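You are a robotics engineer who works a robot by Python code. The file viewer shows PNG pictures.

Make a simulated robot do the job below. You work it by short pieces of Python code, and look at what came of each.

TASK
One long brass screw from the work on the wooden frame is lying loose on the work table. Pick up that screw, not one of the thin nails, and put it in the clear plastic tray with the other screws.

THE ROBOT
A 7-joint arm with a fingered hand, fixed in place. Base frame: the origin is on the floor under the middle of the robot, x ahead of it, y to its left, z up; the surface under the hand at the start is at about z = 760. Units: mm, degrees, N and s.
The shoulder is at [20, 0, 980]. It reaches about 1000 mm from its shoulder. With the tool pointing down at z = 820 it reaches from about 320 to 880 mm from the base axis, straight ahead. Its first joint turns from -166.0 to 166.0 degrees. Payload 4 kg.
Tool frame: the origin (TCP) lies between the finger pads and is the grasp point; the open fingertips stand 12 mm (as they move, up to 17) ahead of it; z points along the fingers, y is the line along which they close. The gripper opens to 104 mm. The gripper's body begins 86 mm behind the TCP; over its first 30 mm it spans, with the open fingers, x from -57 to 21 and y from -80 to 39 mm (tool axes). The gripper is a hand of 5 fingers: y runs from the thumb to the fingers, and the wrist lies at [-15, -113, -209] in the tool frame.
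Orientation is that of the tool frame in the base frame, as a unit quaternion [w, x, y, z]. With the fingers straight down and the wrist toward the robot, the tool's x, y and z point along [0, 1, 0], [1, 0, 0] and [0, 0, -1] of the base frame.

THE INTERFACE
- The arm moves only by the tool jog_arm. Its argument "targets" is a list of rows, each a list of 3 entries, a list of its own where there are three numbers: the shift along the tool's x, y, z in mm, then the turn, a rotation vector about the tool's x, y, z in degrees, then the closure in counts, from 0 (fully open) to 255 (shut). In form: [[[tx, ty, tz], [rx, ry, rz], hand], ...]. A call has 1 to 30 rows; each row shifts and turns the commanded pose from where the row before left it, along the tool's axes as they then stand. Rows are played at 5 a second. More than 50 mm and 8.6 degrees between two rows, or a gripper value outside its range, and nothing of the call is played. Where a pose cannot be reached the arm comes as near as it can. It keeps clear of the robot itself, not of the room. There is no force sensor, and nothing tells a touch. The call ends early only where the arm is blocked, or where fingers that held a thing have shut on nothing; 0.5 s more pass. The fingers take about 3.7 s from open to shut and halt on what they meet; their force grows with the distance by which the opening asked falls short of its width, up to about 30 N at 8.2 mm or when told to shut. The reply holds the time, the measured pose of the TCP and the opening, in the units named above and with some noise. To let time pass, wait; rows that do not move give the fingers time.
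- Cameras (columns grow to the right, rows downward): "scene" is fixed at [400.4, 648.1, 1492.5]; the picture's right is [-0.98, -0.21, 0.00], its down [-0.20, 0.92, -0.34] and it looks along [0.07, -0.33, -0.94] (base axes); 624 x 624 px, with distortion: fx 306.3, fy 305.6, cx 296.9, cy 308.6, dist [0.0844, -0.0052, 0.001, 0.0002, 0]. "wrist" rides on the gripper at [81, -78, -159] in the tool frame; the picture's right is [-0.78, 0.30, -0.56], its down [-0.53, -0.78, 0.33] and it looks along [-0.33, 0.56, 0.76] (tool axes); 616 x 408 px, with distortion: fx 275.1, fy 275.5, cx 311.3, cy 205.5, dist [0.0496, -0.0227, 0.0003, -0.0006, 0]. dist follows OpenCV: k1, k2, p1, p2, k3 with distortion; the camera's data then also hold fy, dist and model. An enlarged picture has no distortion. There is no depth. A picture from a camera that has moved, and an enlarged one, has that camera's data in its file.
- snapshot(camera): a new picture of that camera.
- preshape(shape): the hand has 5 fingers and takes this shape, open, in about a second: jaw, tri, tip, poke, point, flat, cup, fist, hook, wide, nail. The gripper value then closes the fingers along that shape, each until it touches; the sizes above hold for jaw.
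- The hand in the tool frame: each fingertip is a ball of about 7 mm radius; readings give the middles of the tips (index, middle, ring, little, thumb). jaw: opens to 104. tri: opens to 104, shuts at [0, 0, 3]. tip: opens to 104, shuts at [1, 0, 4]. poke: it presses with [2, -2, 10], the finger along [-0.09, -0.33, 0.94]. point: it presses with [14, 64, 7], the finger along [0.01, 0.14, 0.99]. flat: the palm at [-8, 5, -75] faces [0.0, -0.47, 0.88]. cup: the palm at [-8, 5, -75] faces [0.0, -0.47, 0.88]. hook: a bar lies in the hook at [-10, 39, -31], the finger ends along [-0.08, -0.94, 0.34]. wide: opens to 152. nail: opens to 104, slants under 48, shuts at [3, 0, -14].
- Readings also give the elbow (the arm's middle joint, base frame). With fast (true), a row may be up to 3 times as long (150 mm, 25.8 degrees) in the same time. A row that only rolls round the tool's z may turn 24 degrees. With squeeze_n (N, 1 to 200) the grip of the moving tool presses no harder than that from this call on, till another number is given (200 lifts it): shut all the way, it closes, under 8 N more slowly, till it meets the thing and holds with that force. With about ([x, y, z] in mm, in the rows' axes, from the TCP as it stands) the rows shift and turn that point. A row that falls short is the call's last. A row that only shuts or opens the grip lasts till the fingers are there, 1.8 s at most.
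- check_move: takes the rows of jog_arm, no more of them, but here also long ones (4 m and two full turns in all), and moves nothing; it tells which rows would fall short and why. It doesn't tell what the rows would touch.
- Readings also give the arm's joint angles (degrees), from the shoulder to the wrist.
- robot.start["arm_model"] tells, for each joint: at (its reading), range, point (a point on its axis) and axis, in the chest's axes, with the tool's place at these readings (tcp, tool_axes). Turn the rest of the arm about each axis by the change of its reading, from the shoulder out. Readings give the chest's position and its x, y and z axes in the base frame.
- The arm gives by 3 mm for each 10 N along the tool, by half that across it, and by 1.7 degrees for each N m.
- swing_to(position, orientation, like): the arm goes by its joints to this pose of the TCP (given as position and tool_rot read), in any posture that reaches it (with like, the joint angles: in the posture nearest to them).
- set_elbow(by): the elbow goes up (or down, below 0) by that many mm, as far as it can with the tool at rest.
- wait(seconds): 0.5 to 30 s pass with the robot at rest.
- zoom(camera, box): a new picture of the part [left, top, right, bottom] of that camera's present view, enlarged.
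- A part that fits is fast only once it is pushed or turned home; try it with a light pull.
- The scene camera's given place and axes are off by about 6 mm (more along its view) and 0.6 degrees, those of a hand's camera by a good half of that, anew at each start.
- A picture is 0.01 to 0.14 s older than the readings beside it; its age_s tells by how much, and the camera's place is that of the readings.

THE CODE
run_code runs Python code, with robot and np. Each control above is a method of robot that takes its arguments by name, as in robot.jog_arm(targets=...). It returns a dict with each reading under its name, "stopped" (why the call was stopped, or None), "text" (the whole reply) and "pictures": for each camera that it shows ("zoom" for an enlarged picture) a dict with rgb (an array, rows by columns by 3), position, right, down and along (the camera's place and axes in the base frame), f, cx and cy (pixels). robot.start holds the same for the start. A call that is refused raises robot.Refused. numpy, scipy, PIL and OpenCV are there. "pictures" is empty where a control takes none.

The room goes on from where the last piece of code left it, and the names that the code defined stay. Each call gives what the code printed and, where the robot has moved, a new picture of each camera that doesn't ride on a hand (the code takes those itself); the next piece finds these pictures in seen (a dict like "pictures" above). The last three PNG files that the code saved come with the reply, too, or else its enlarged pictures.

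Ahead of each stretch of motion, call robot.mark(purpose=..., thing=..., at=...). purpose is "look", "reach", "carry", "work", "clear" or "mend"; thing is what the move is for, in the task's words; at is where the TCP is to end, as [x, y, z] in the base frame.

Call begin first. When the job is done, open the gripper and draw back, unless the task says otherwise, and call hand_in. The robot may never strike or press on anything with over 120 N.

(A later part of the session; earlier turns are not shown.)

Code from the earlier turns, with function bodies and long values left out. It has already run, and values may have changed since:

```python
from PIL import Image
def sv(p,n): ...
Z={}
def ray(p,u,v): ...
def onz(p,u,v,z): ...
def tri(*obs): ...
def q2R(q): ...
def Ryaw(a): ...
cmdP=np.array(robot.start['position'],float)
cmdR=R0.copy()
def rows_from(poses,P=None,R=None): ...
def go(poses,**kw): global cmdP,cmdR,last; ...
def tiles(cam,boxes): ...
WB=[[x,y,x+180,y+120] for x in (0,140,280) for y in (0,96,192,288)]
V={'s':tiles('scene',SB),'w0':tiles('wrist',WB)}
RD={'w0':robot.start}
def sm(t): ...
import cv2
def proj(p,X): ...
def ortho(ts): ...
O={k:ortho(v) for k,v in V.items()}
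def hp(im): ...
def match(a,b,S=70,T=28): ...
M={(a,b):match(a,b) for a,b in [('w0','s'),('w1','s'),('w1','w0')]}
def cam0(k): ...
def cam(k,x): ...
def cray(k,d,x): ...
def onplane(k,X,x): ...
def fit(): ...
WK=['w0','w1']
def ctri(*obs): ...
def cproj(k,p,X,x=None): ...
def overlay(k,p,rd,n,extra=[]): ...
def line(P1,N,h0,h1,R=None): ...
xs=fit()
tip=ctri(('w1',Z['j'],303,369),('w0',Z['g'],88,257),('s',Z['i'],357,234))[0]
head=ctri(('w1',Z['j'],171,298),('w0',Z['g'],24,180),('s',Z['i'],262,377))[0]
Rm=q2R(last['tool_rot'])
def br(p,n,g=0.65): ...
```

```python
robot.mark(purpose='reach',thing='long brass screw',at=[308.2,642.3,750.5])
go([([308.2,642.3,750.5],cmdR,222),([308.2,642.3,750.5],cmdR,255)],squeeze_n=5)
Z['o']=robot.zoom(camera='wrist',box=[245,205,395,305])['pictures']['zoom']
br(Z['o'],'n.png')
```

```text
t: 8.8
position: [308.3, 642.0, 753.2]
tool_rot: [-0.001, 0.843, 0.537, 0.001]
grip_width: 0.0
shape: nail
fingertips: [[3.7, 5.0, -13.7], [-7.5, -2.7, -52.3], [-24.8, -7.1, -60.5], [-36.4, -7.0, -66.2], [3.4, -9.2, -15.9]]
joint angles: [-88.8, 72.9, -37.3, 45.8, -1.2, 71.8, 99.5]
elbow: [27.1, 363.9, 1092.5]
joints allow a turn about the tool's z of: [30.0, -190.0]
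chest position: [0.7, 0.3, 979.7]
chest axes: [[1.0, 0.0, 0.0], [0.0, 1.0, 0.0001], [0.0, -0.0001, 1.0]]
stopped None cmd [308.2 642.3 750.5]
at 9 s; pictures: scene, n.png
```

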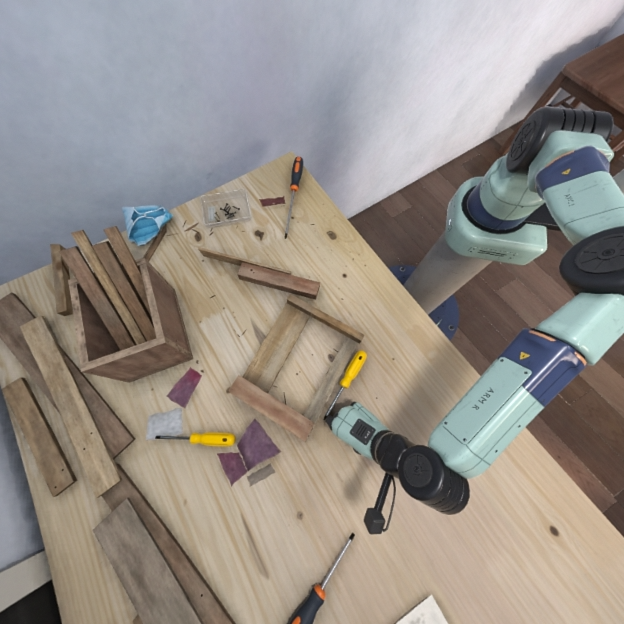

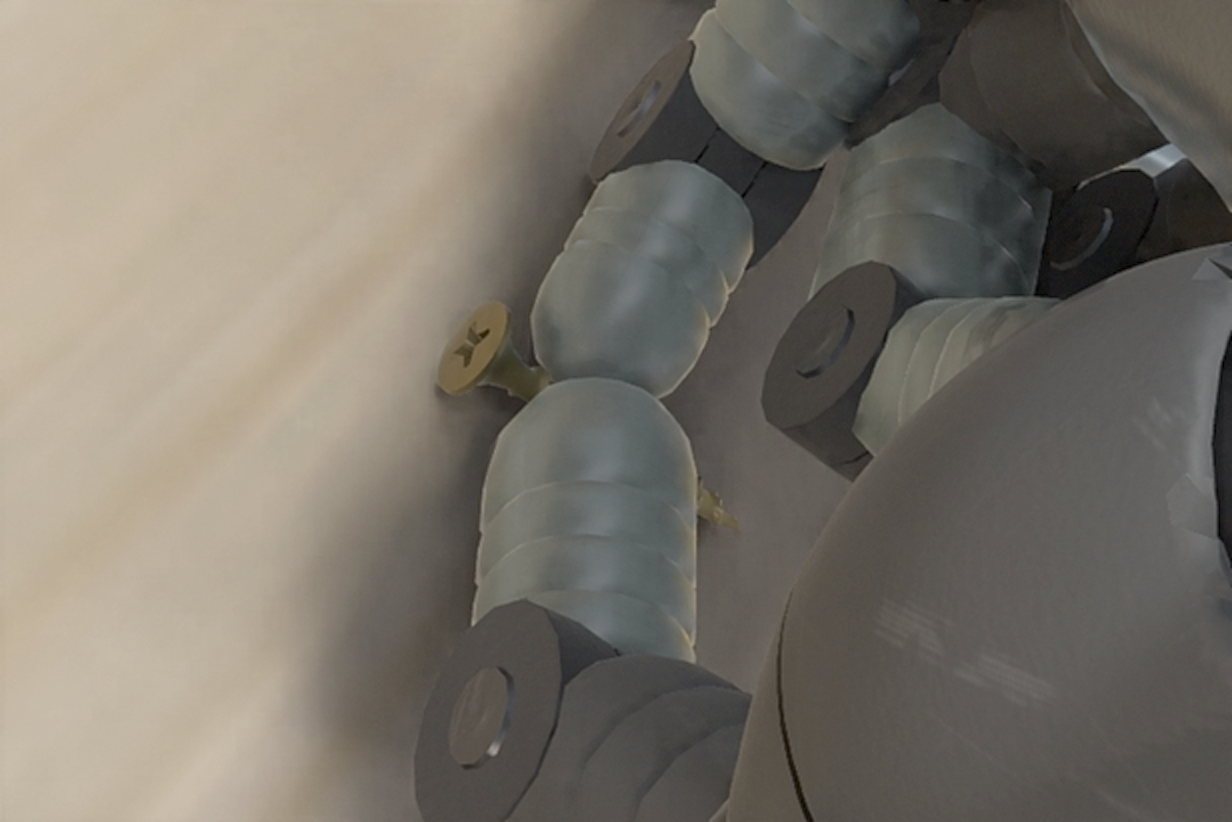

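```python
robot.mark(purpose='carry',thing='long brass screw',at=[308.2,642.3,782.5])
go([([308.2,642.3,750.5+8*i],cmdR,255) for i in range(1,5)])
Z['p']=robot.zoom(camera='wrist',box=[245,205,395,305])['pictures']['zoom']
br(Z['p'],'n.png')
```

```text
t: 10.1
position: [309.0, 644.0, 783.8]
tool_rot: [-0.001, 0.843, 0.537, 0.0]
grip_width: 0.0
shape: nail
fingertips: [[3.7, 5.0, -13.7], [-7.7, -2.9, -56.3], [-25.6, -6.2, -64.3], [-37.2, -6.1, -69.9], [2.7, -9.5, -14.6]]
joint angles: [-88.6, 70.6, -37.5, 45.3, -1.6, 74.2, 98.1]
elbow: [28.1, 358.1, 1107.6]
joints allow a turn about the tool's z of: [30.0, -190.0]
chest position: [0.7, 0.4, 979.7]
chest axes: [[1.0, 0.0, 0.0], [0.0, 1.0, 0.0], [0.0, 0.0, 1.0]]
stopped None cmd [308.2 642.3 782.5]
at 10 s; pictures: scene, n.png
```

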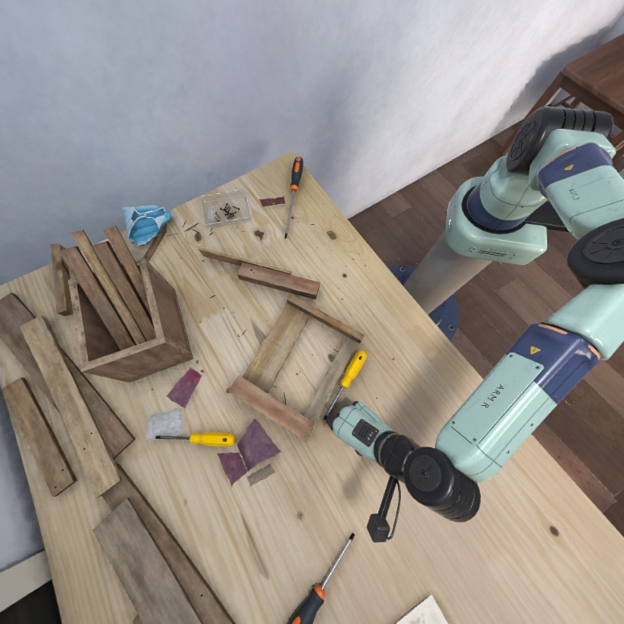

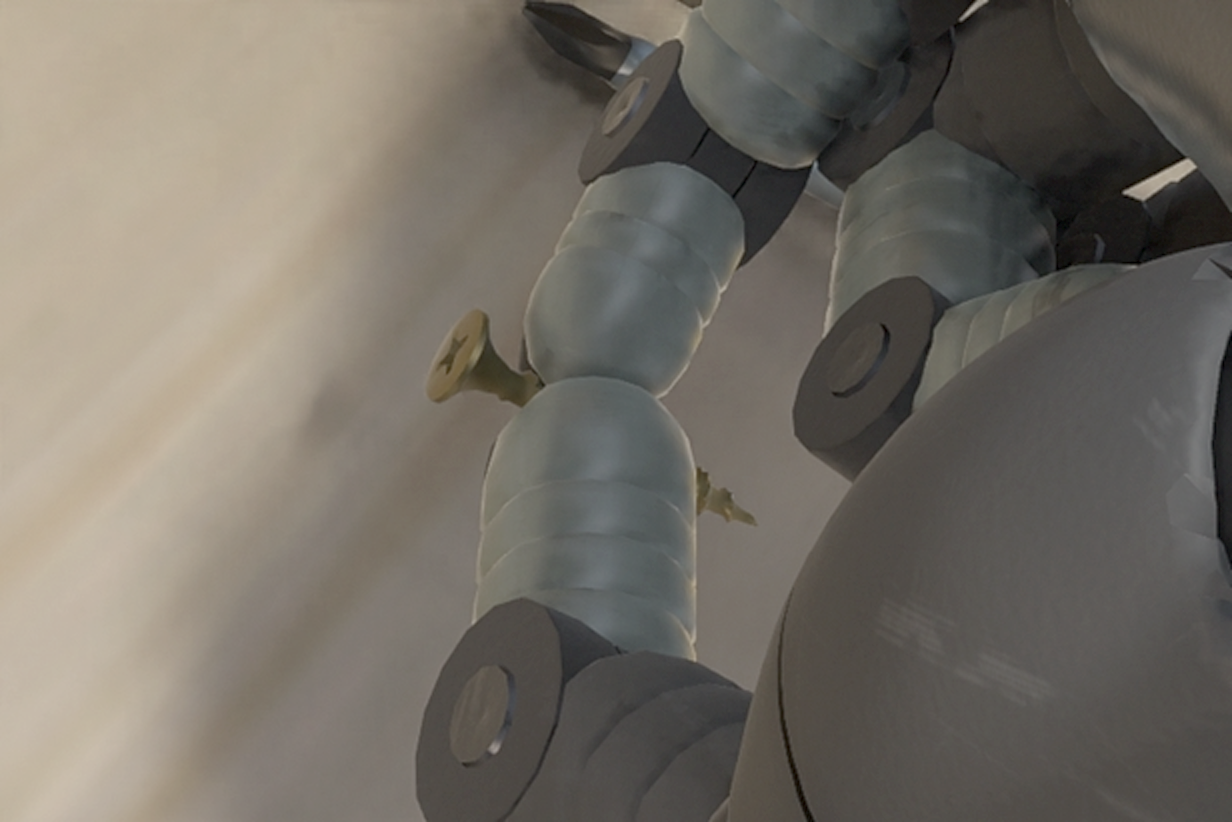

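```python
def conz(k,p,u,v,z):
    o,d=cray(k,ray(p,u,v)[1],xs);return o+d*(z-o[2])/d[2]
rim=np.array([ctri(('s',Z['b'],*a),('w1',Z['l'],*b))[0] for a,b in [((112,189),(310,91)),((339,152),(427,320)),((367,289),(352,333)),((130,333),(227,84))]])
print(rim,rim.mean(0))
q=robot.zoom(camera='scene',box=[197,178,257,238])['pictures']['zoom'];Z['q']=q
im=np.asarray(q['rgb']).copy()
for x in range(680,800,20):
    for y in range(80,200,20):
        u=cproj('s',q,[x,y,763]).astype(int).tolist();cv2.circle(im,tuple(u),2,(255,0,0),-1);cv2.putText(im,f'{x},{y}',tuple(u),0,0.33,(0,0,200),1)
Image.fromarray(im).resize((1100,1100)).save('q.png')
s=robot.zoom(camera='scene',box=[40,40,560,560])['pictures']['zoom'];Z['s']=s;sv(s,'s.png')
sv(robot.snapshot(camera='wrist')['pictures']['wrist'],'w3.png')
```

```text
[[809.3 119.9 782.6]
 [693.8  68.3 782.2]
 [654.4 152.9 782.3]
 [768.5 206.8 783.6]] [731.5 137.  782.7]
at 10 s; pictures: q.png, s.png, w3.png
```

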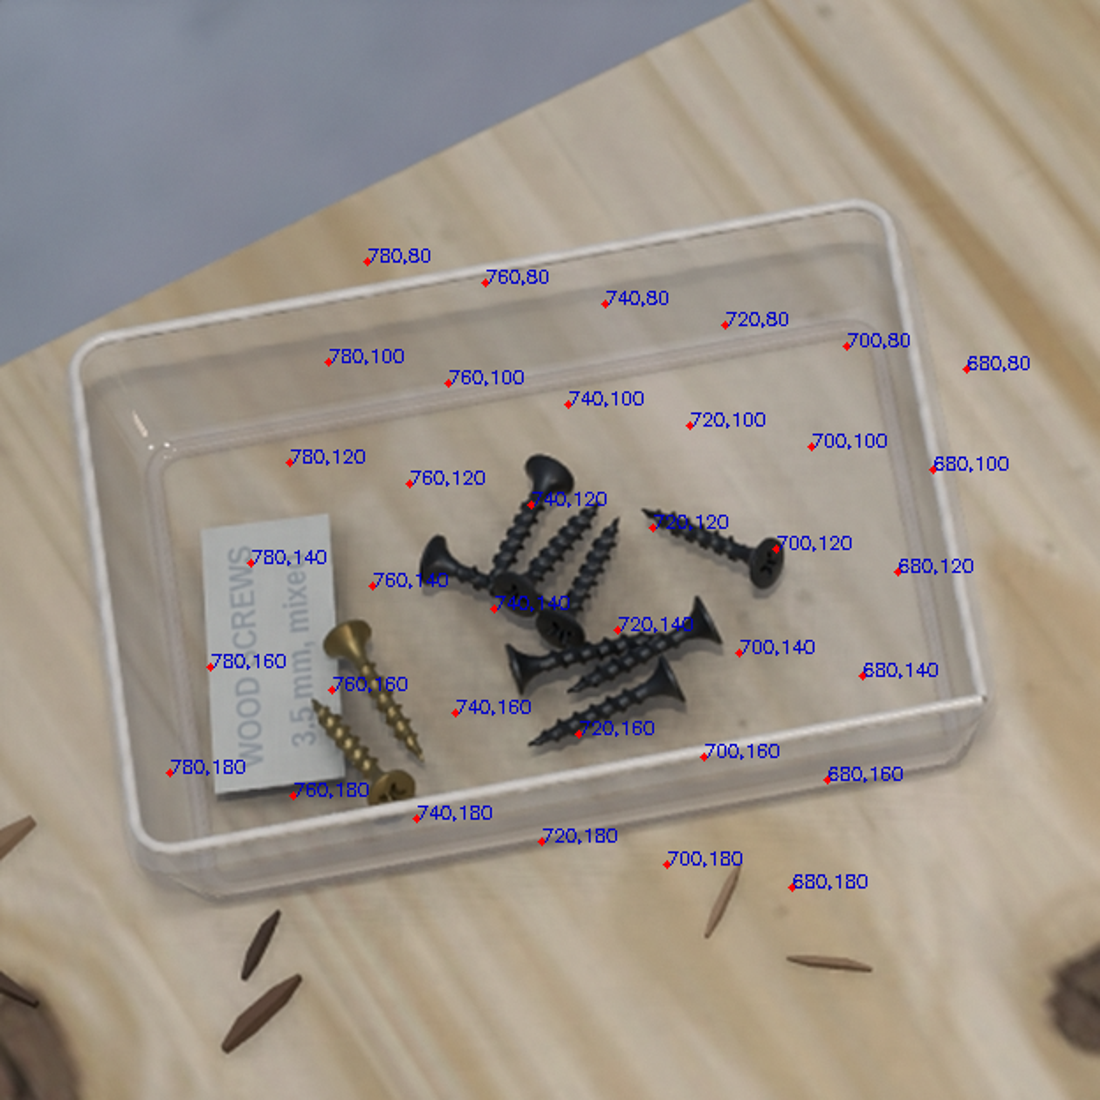

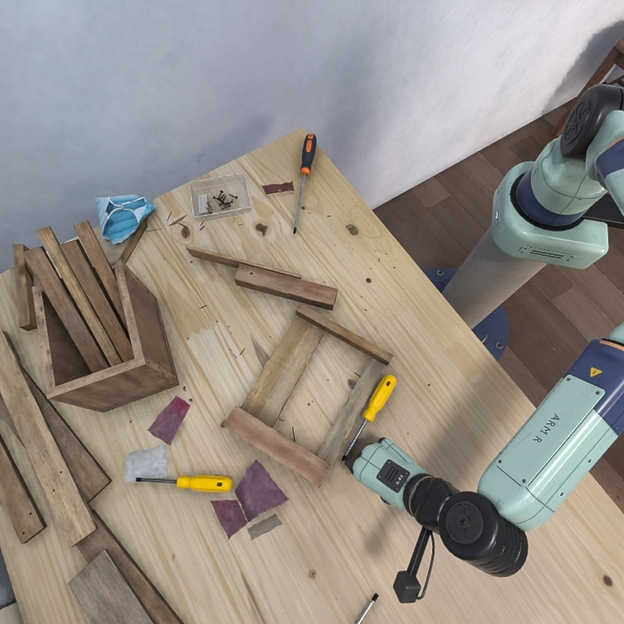

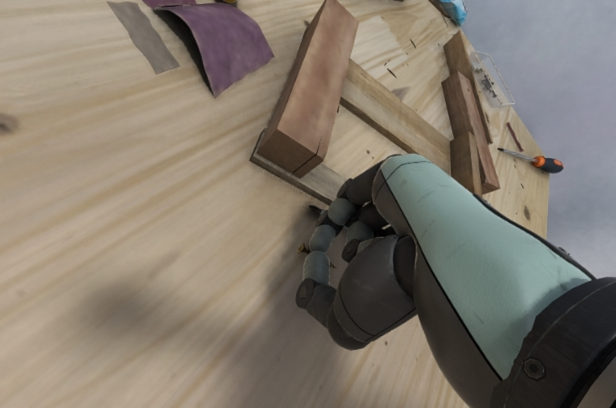

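```python
a=conz('s',Z['s'],375,209,0);b=conz('s',Z['s'],556,113,0);print('wall foot',a,b)
d=(b-a)[:2];d/=np.linalg.norm(d);n=np.array([d[1],-d[0]]);print(d,n,'tray dist',n@(np.array([745,142])-a[:2]),'base',n@(-a[:2]))
print('table edge',conz('s',Z['s'],302,128,760),conz('s',Z['s'],160,196,760))
GOAL=np.array([747,141,766.])
def bez(Ps,t):
    Ps=np.array(Ps,float)
    while len(Ps)>1: Ps=Ps[:-1]*(1-t)+Ps[1:]*t
    return Ps[0]
END=np.array([747,141,805.])
ctrl=[cmdP,[308.2,642.3,915],[747,141,915],END]
ts=np.linspace(0,1,400);pts=np.array([bez(ctrl,t) for t in ts]);L=np.r_[0,np.cumsum(np.linalg.norm(np.diff(pts,axis=0),axis=1))]
N=28;carry=[(bez(ctrl,np.interp(sm(i/N)*L[-1],L,ts)),cmdR,255) for i in range(1,N+1)]
print(np.array([c[0] for c in carry]))
print(robot.check_move(targets=rows_from(carry+[(GOAL,cmdR,255)]))['text'])
```

```text
wall foot [ 361.4 -501.3    0. ] [ -452.5 -1280.6     0. ]
[-0.7 -0.7] [-0.7  0.7] tray dist 199.342074477892 base 612.0159865504988
table edge [ 600.5 -116.6  760. ] [876.8 153.8 760. ]
[[308.3 642.2 785.2]
 [309.1 641.2 793. ]
 [312.5 637.3 804.4]
 [319.8 629.1 817.3]
 [330.9 616.4 829.8]
 [345.2 600.  841. ]
 [362.3 580.5 850.8]
 [381.6 558.5 859.3]
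 [402.7 534.3 866.5]
 [425.3 508.5 872.5]
 [449.1 481.3 877.2]
 [473.8 453.1 880.8]
 [499.  424.3 883.3]
 [524.6 395.1 884.6]
 [550.2 365.9 884.8]
 [575.5 337.  884. ]
 [600.2 308.7 882. ]
 [624.1 281.4 879. ]
 [646.9 255.3 874.9]
 [668.3 230.9 869.6]
 [687.9 208.5 863.2]
 [705.5 188.4 855.6]
 [720.6 171.2 846.9]
 [732.7 157.4 836.8]
 [741.2 147.6 825.9]
 [745.7 142.5 815.3]
 [746.9 141.1 807.7]
 [747.  141.  805. ]]
every row is in reach
fingertips at the last pose, as now bent (base frame): [[753.0, 143.0, 780.0], [741.0, 135.0, 823.0], [731.0, 121.0, 830.0], [726.0, 110.0, 835.0], [740.0, 148.0, 781.0]]
at 10 s; pictures: scene
```

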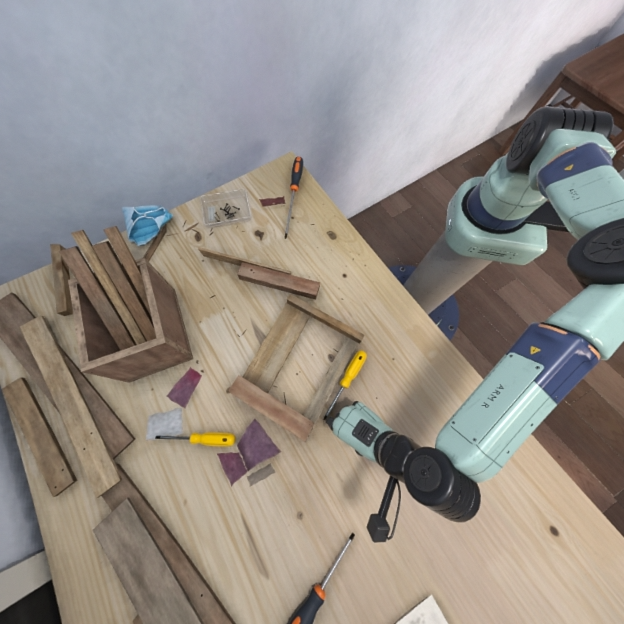

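```python
END=np.array([746,144,800.])
ctrl=[cmdP,[308.2,642.3,915],[746,144,915],END]
pts=np.array([bez(ctrl,t) for t in ts]);L=np.r_[0,np.cumsum(np.linalg.norm(np.diff(pts,axis=0),axis=1))]
N=28;carry=[(bez(ctrl,np.interp(sm(i/N)*L[-1],L,ts)),cmdR,255) for i in range(1,N+1)]
robot.mark(purpose='carry',thing='long brass screw',at=END.tolist())
go(carry)
sv(robot.snapshot(camera='wrist')['pictures']['wrist'],'w4.png')
Z['r']=robot.zoom(camera='wrist',box=[170,170,410,330])['pictures']['zoom']
br(Z['r'],'n.png')
```

```text
t: 16.0
position: [745.8, 142.8, 800.5]
tool_rot: [-0.001, 0.843, 0.537, -0.001]
grip_width: 0.0
shape: nail
fingertips: [[3.7, 5.0, -13.7], [-7.7, -2.9, -56.3], [-25.6, -6.2, -64.3], [-37.2, -6.1, -69.9], [2.7, -9.5, -14.6]]
joint angles: [-31.7, 58.6, -30.4, 64.5, 0.0, 33.2, 46.0]
elbow: [294.9, 170.4, 1179.7]
joints allow a turn about the tool's z of: [60.0, -120.0]
chest position: [0.7, 0.4, 979.7]
chest axes: [[1.0, 0.0, 0.0], [0.0, 1.0, 0.0], [0.0, 0.0, 1.0]]
stopped None cmd [746. 144. 800.]
at 16 s; pictures: scene, w4.png, n.png
```

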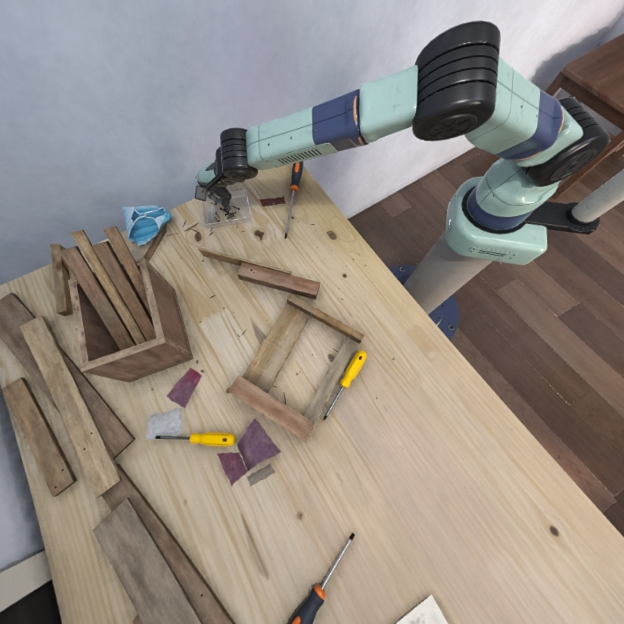

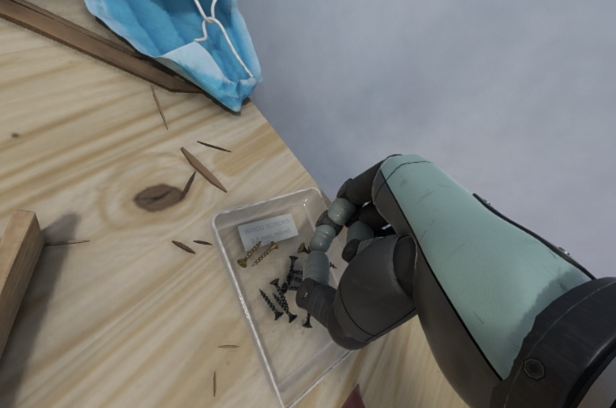

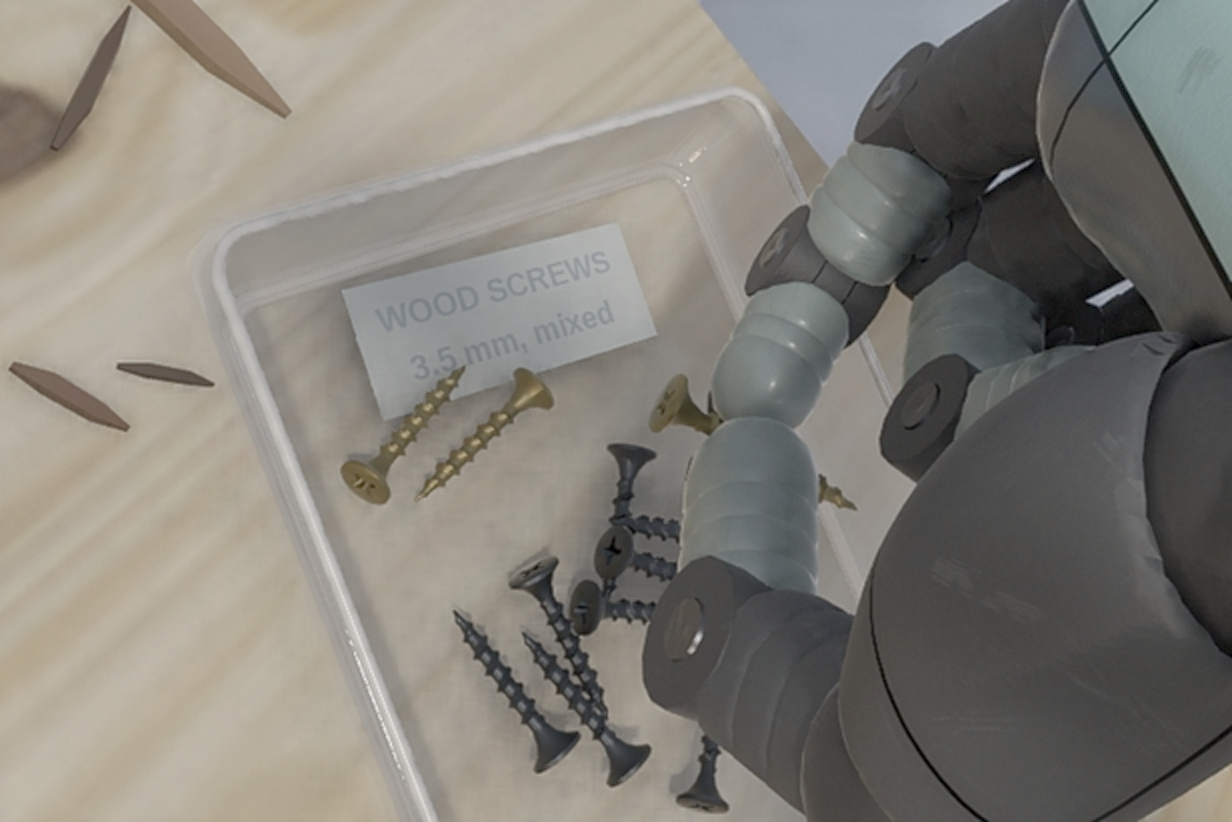

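```python
robot.mark(purpose='carry',thing='long brass screw',at=[746,145,765.5])
go(line([746,145,765.5],5,255,255))
Z['u']=robot.zoom(camera='wrist',box=[200,160,440,320])['pictures']['zoom'];br(Z['u'],'u.png')
if last['stopped'] is None and abs(last['position'][2]-765.5)<3:
    robot.mark(purpose='clear',thing='long brass screw',at=[746,145,765.5])
    go([(cmdP,cmdR,220)])
    Z['v']=robot.zoom(camera='wrist',box=[200,160,440,320])['pictures']['zoom'];br(Z['v'],'n.png')
```

```text
t: 17.3
position: [748.1, 146.2, 766.9]
tool_rot: [-0.001, 0.843, 0.537, 0.0]
grip_width: 0.0
shape: nail
fingertips: [[3.7, 5.0, -13.7], [-7.7, -2.9, -56.3], [-25.6, -6.2, -64.3], [-37.2, -6.1, -69.9], [2.7, -9.5, -14.6]]
joint angles: [-31.8, 62.0, -30.4, 64.0, 0.3, 30.7, 47.6]
elbow: [305.0, 176.9, 1158.4]
joints allow a turn about the tool's z of: [60.0, -120.0]
chest position: [0.7, 0.4, 979.7]
chest axes: [[1.0, 0.0, 0.0], [0.0, 1.0, 0.0], [0.0, 0.0, 1.0]]
stopped None cmd [746.  145.  765.5]
t: 18.7
position: [748.0, 146.2, 766.8]
tool_rot: [-0.001, 0.843, 0.537, 0.0]
grip_width: 14.3
shape: nail
fingertips: [[2.9, 15.5, -14.1], [-8.0, -4.1, -47.1], [-24.2, -6.3, -58.3], [-36.5, -7.9, -64.4], [3.4, -15.0, -15.0]]
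joint angles: [-31.8, 62.0, -30.4, 64.0, 0.3, 30.7, 47.6]
elbow: [305.0, 176.9, 1158.4]
joints allow a turn about the tool's z of: [60.0, -120.0]
chest position: [0.7, 0.4, 979.7]
chest axes: [[1.0, 0.0, 0.0], [0.0, 1.0, 0.0], [0.0, 0.0, 1.0]]
stopped None cmd [746.  145.  765.5]
at 19 s; pictures: scene, u.png, n.png
```

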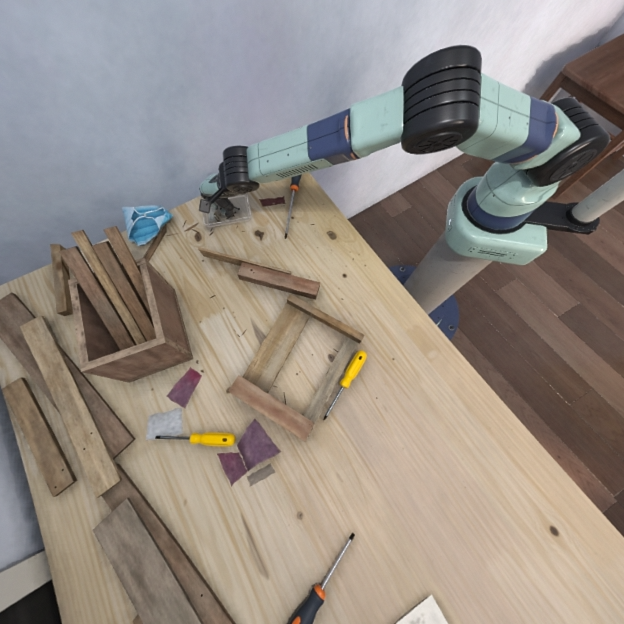

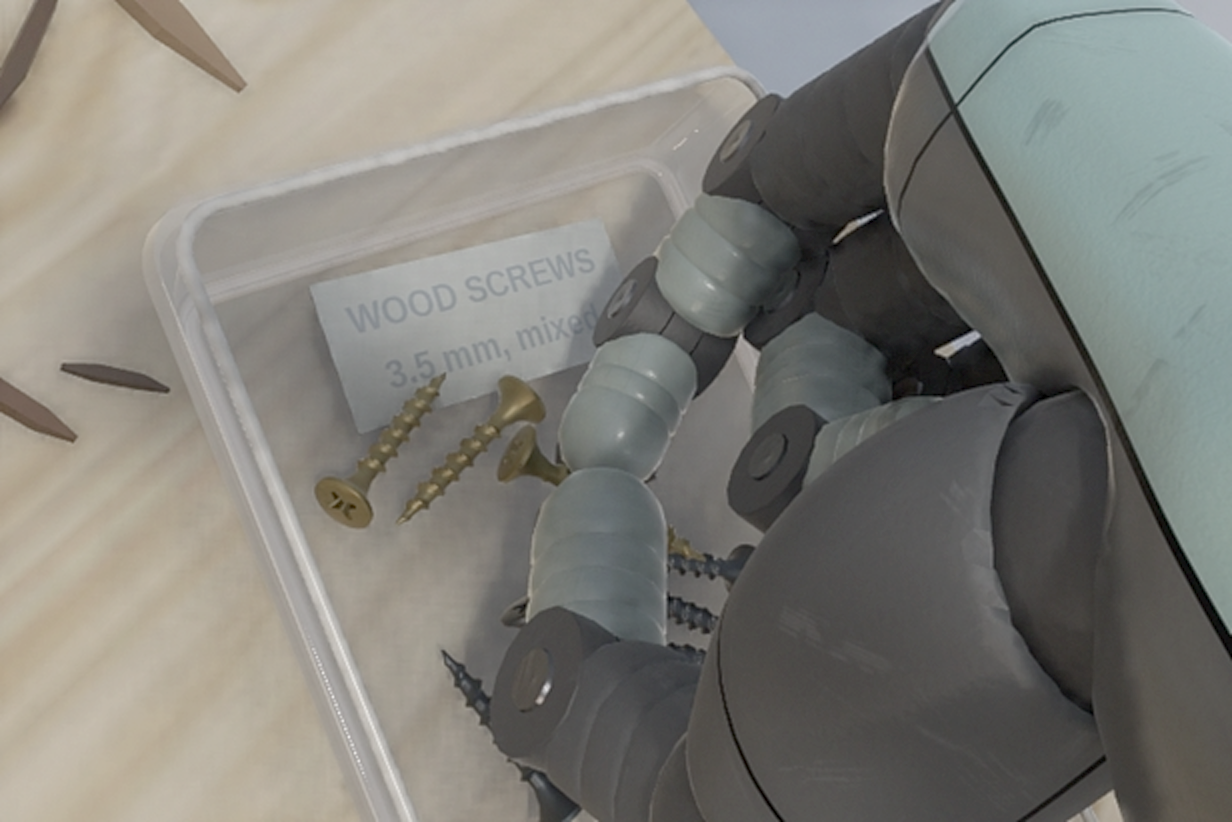

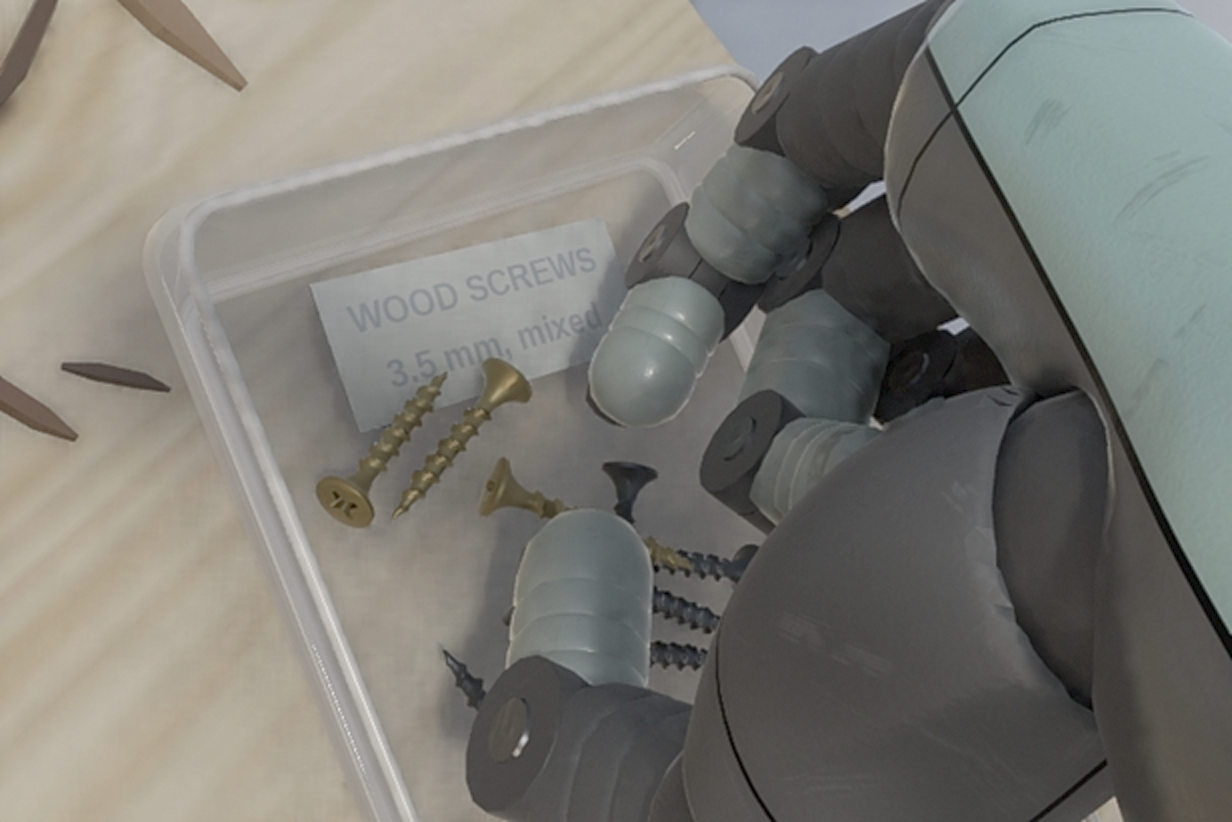

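```python
END=np.array([670,140,920.])
ctrl=[cmdP,[746,145,885],END];N=16
robot.mark(purpose='clear',thing='clear plastic tray',at=END.tolist())
go([(bez(ctrl,sm(i/N)),cmdR,220 if i<=4 else 220*(N-i)/(N-4)) for i in range(1,N+1)])
sv(robot.zoom(camera='scene',box=[197,178,257,238])['pictures']['zoom'],'q2.png')
sv(robot.snapshot(camera='wrist')['pictures']['wrist'],'w5.png')
br(robot.zoom(camera='wrist',box=[200,150,350,250])['pictures']['zoom'],'n.png',0.9)
```

```text
t: 22.5
position: [669.8, 138.3, 921.5]
tool_rot: [-0.001, 0.843, 0.537, 0.0]
grip_width: 97.4
shape: nail
fingertips: [[0.5, 57.1, 3.4], [-8.0, -4.1, -47.1], [-25.3, -7.2, -56.5], [-36.8, -8.0, -62.0], [0.2, -59.5, 1.8]]
joint angles: [-39.5, 40.1, -34.4, 78.5, -4.1, 38.0, 45.1]
elbow: [207.6, 154.0, 1270.6]
joints allow a turn about the tool's z of: [90.0, -150.0]
chest position: [0.7, 0.4, 979.7]
chest axes: [[1.0, 0.0, 0.0], [0.0, 1.0, 0.0], [0.0, 0.0, 1.0]]
stopped None cmd [670. 140. 920.]
at 23 s; pictures: scene, q2.png, w5.png, n.png
```

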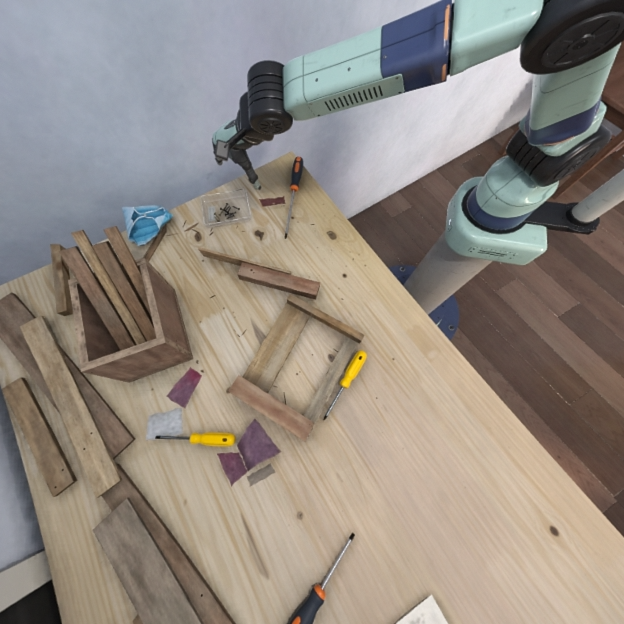

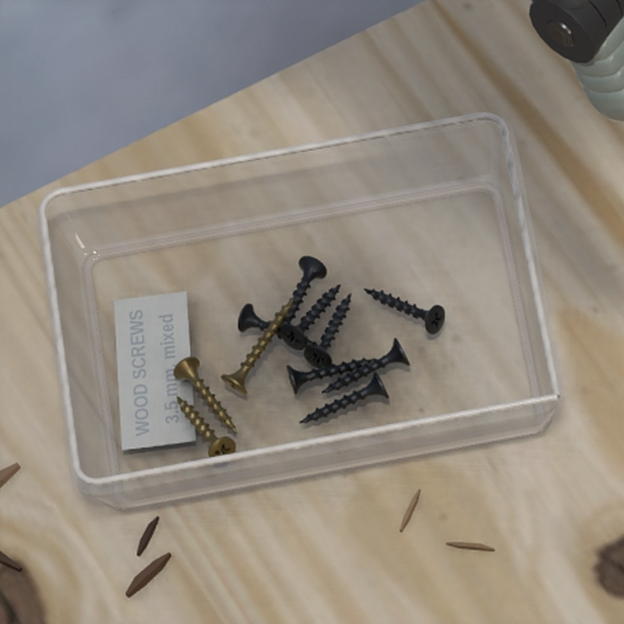

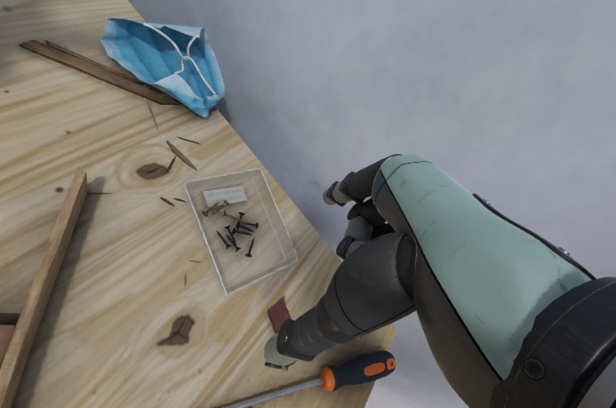

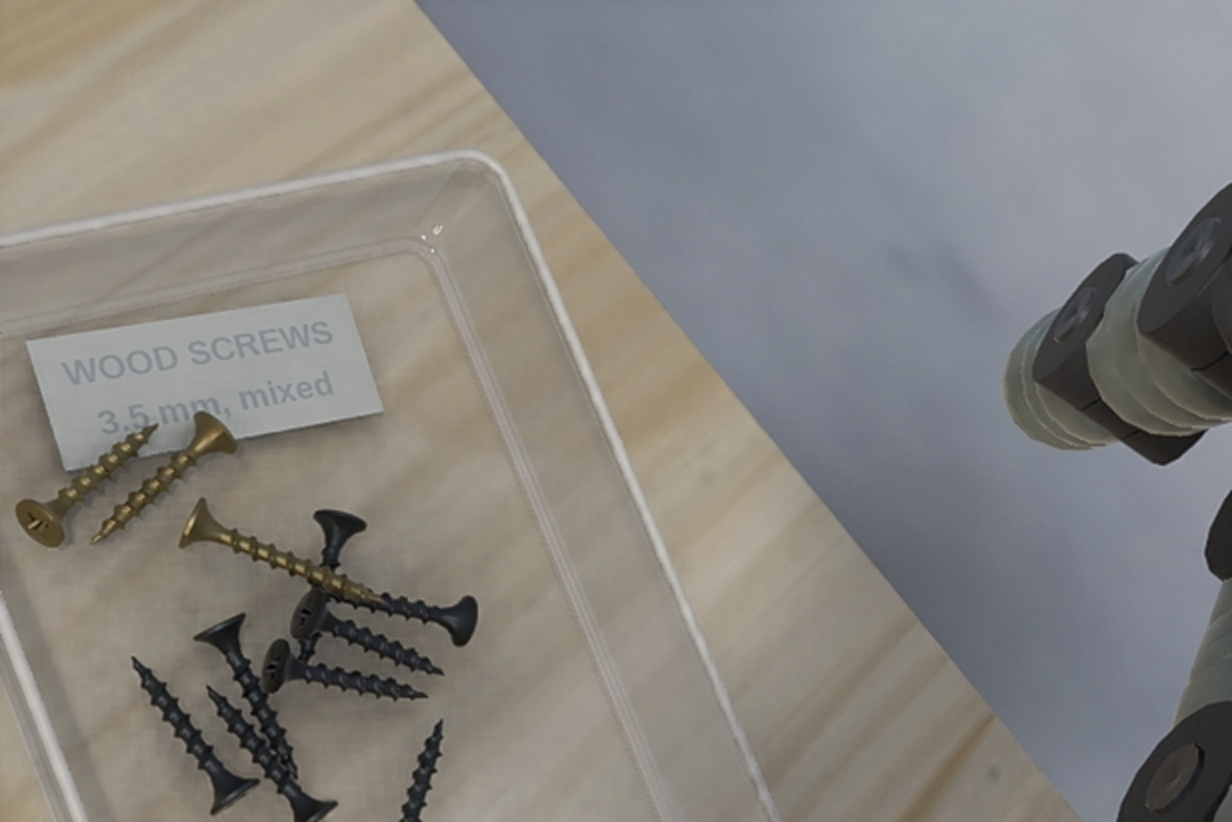

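Request:
hand_in()

```text
Handed in.
```

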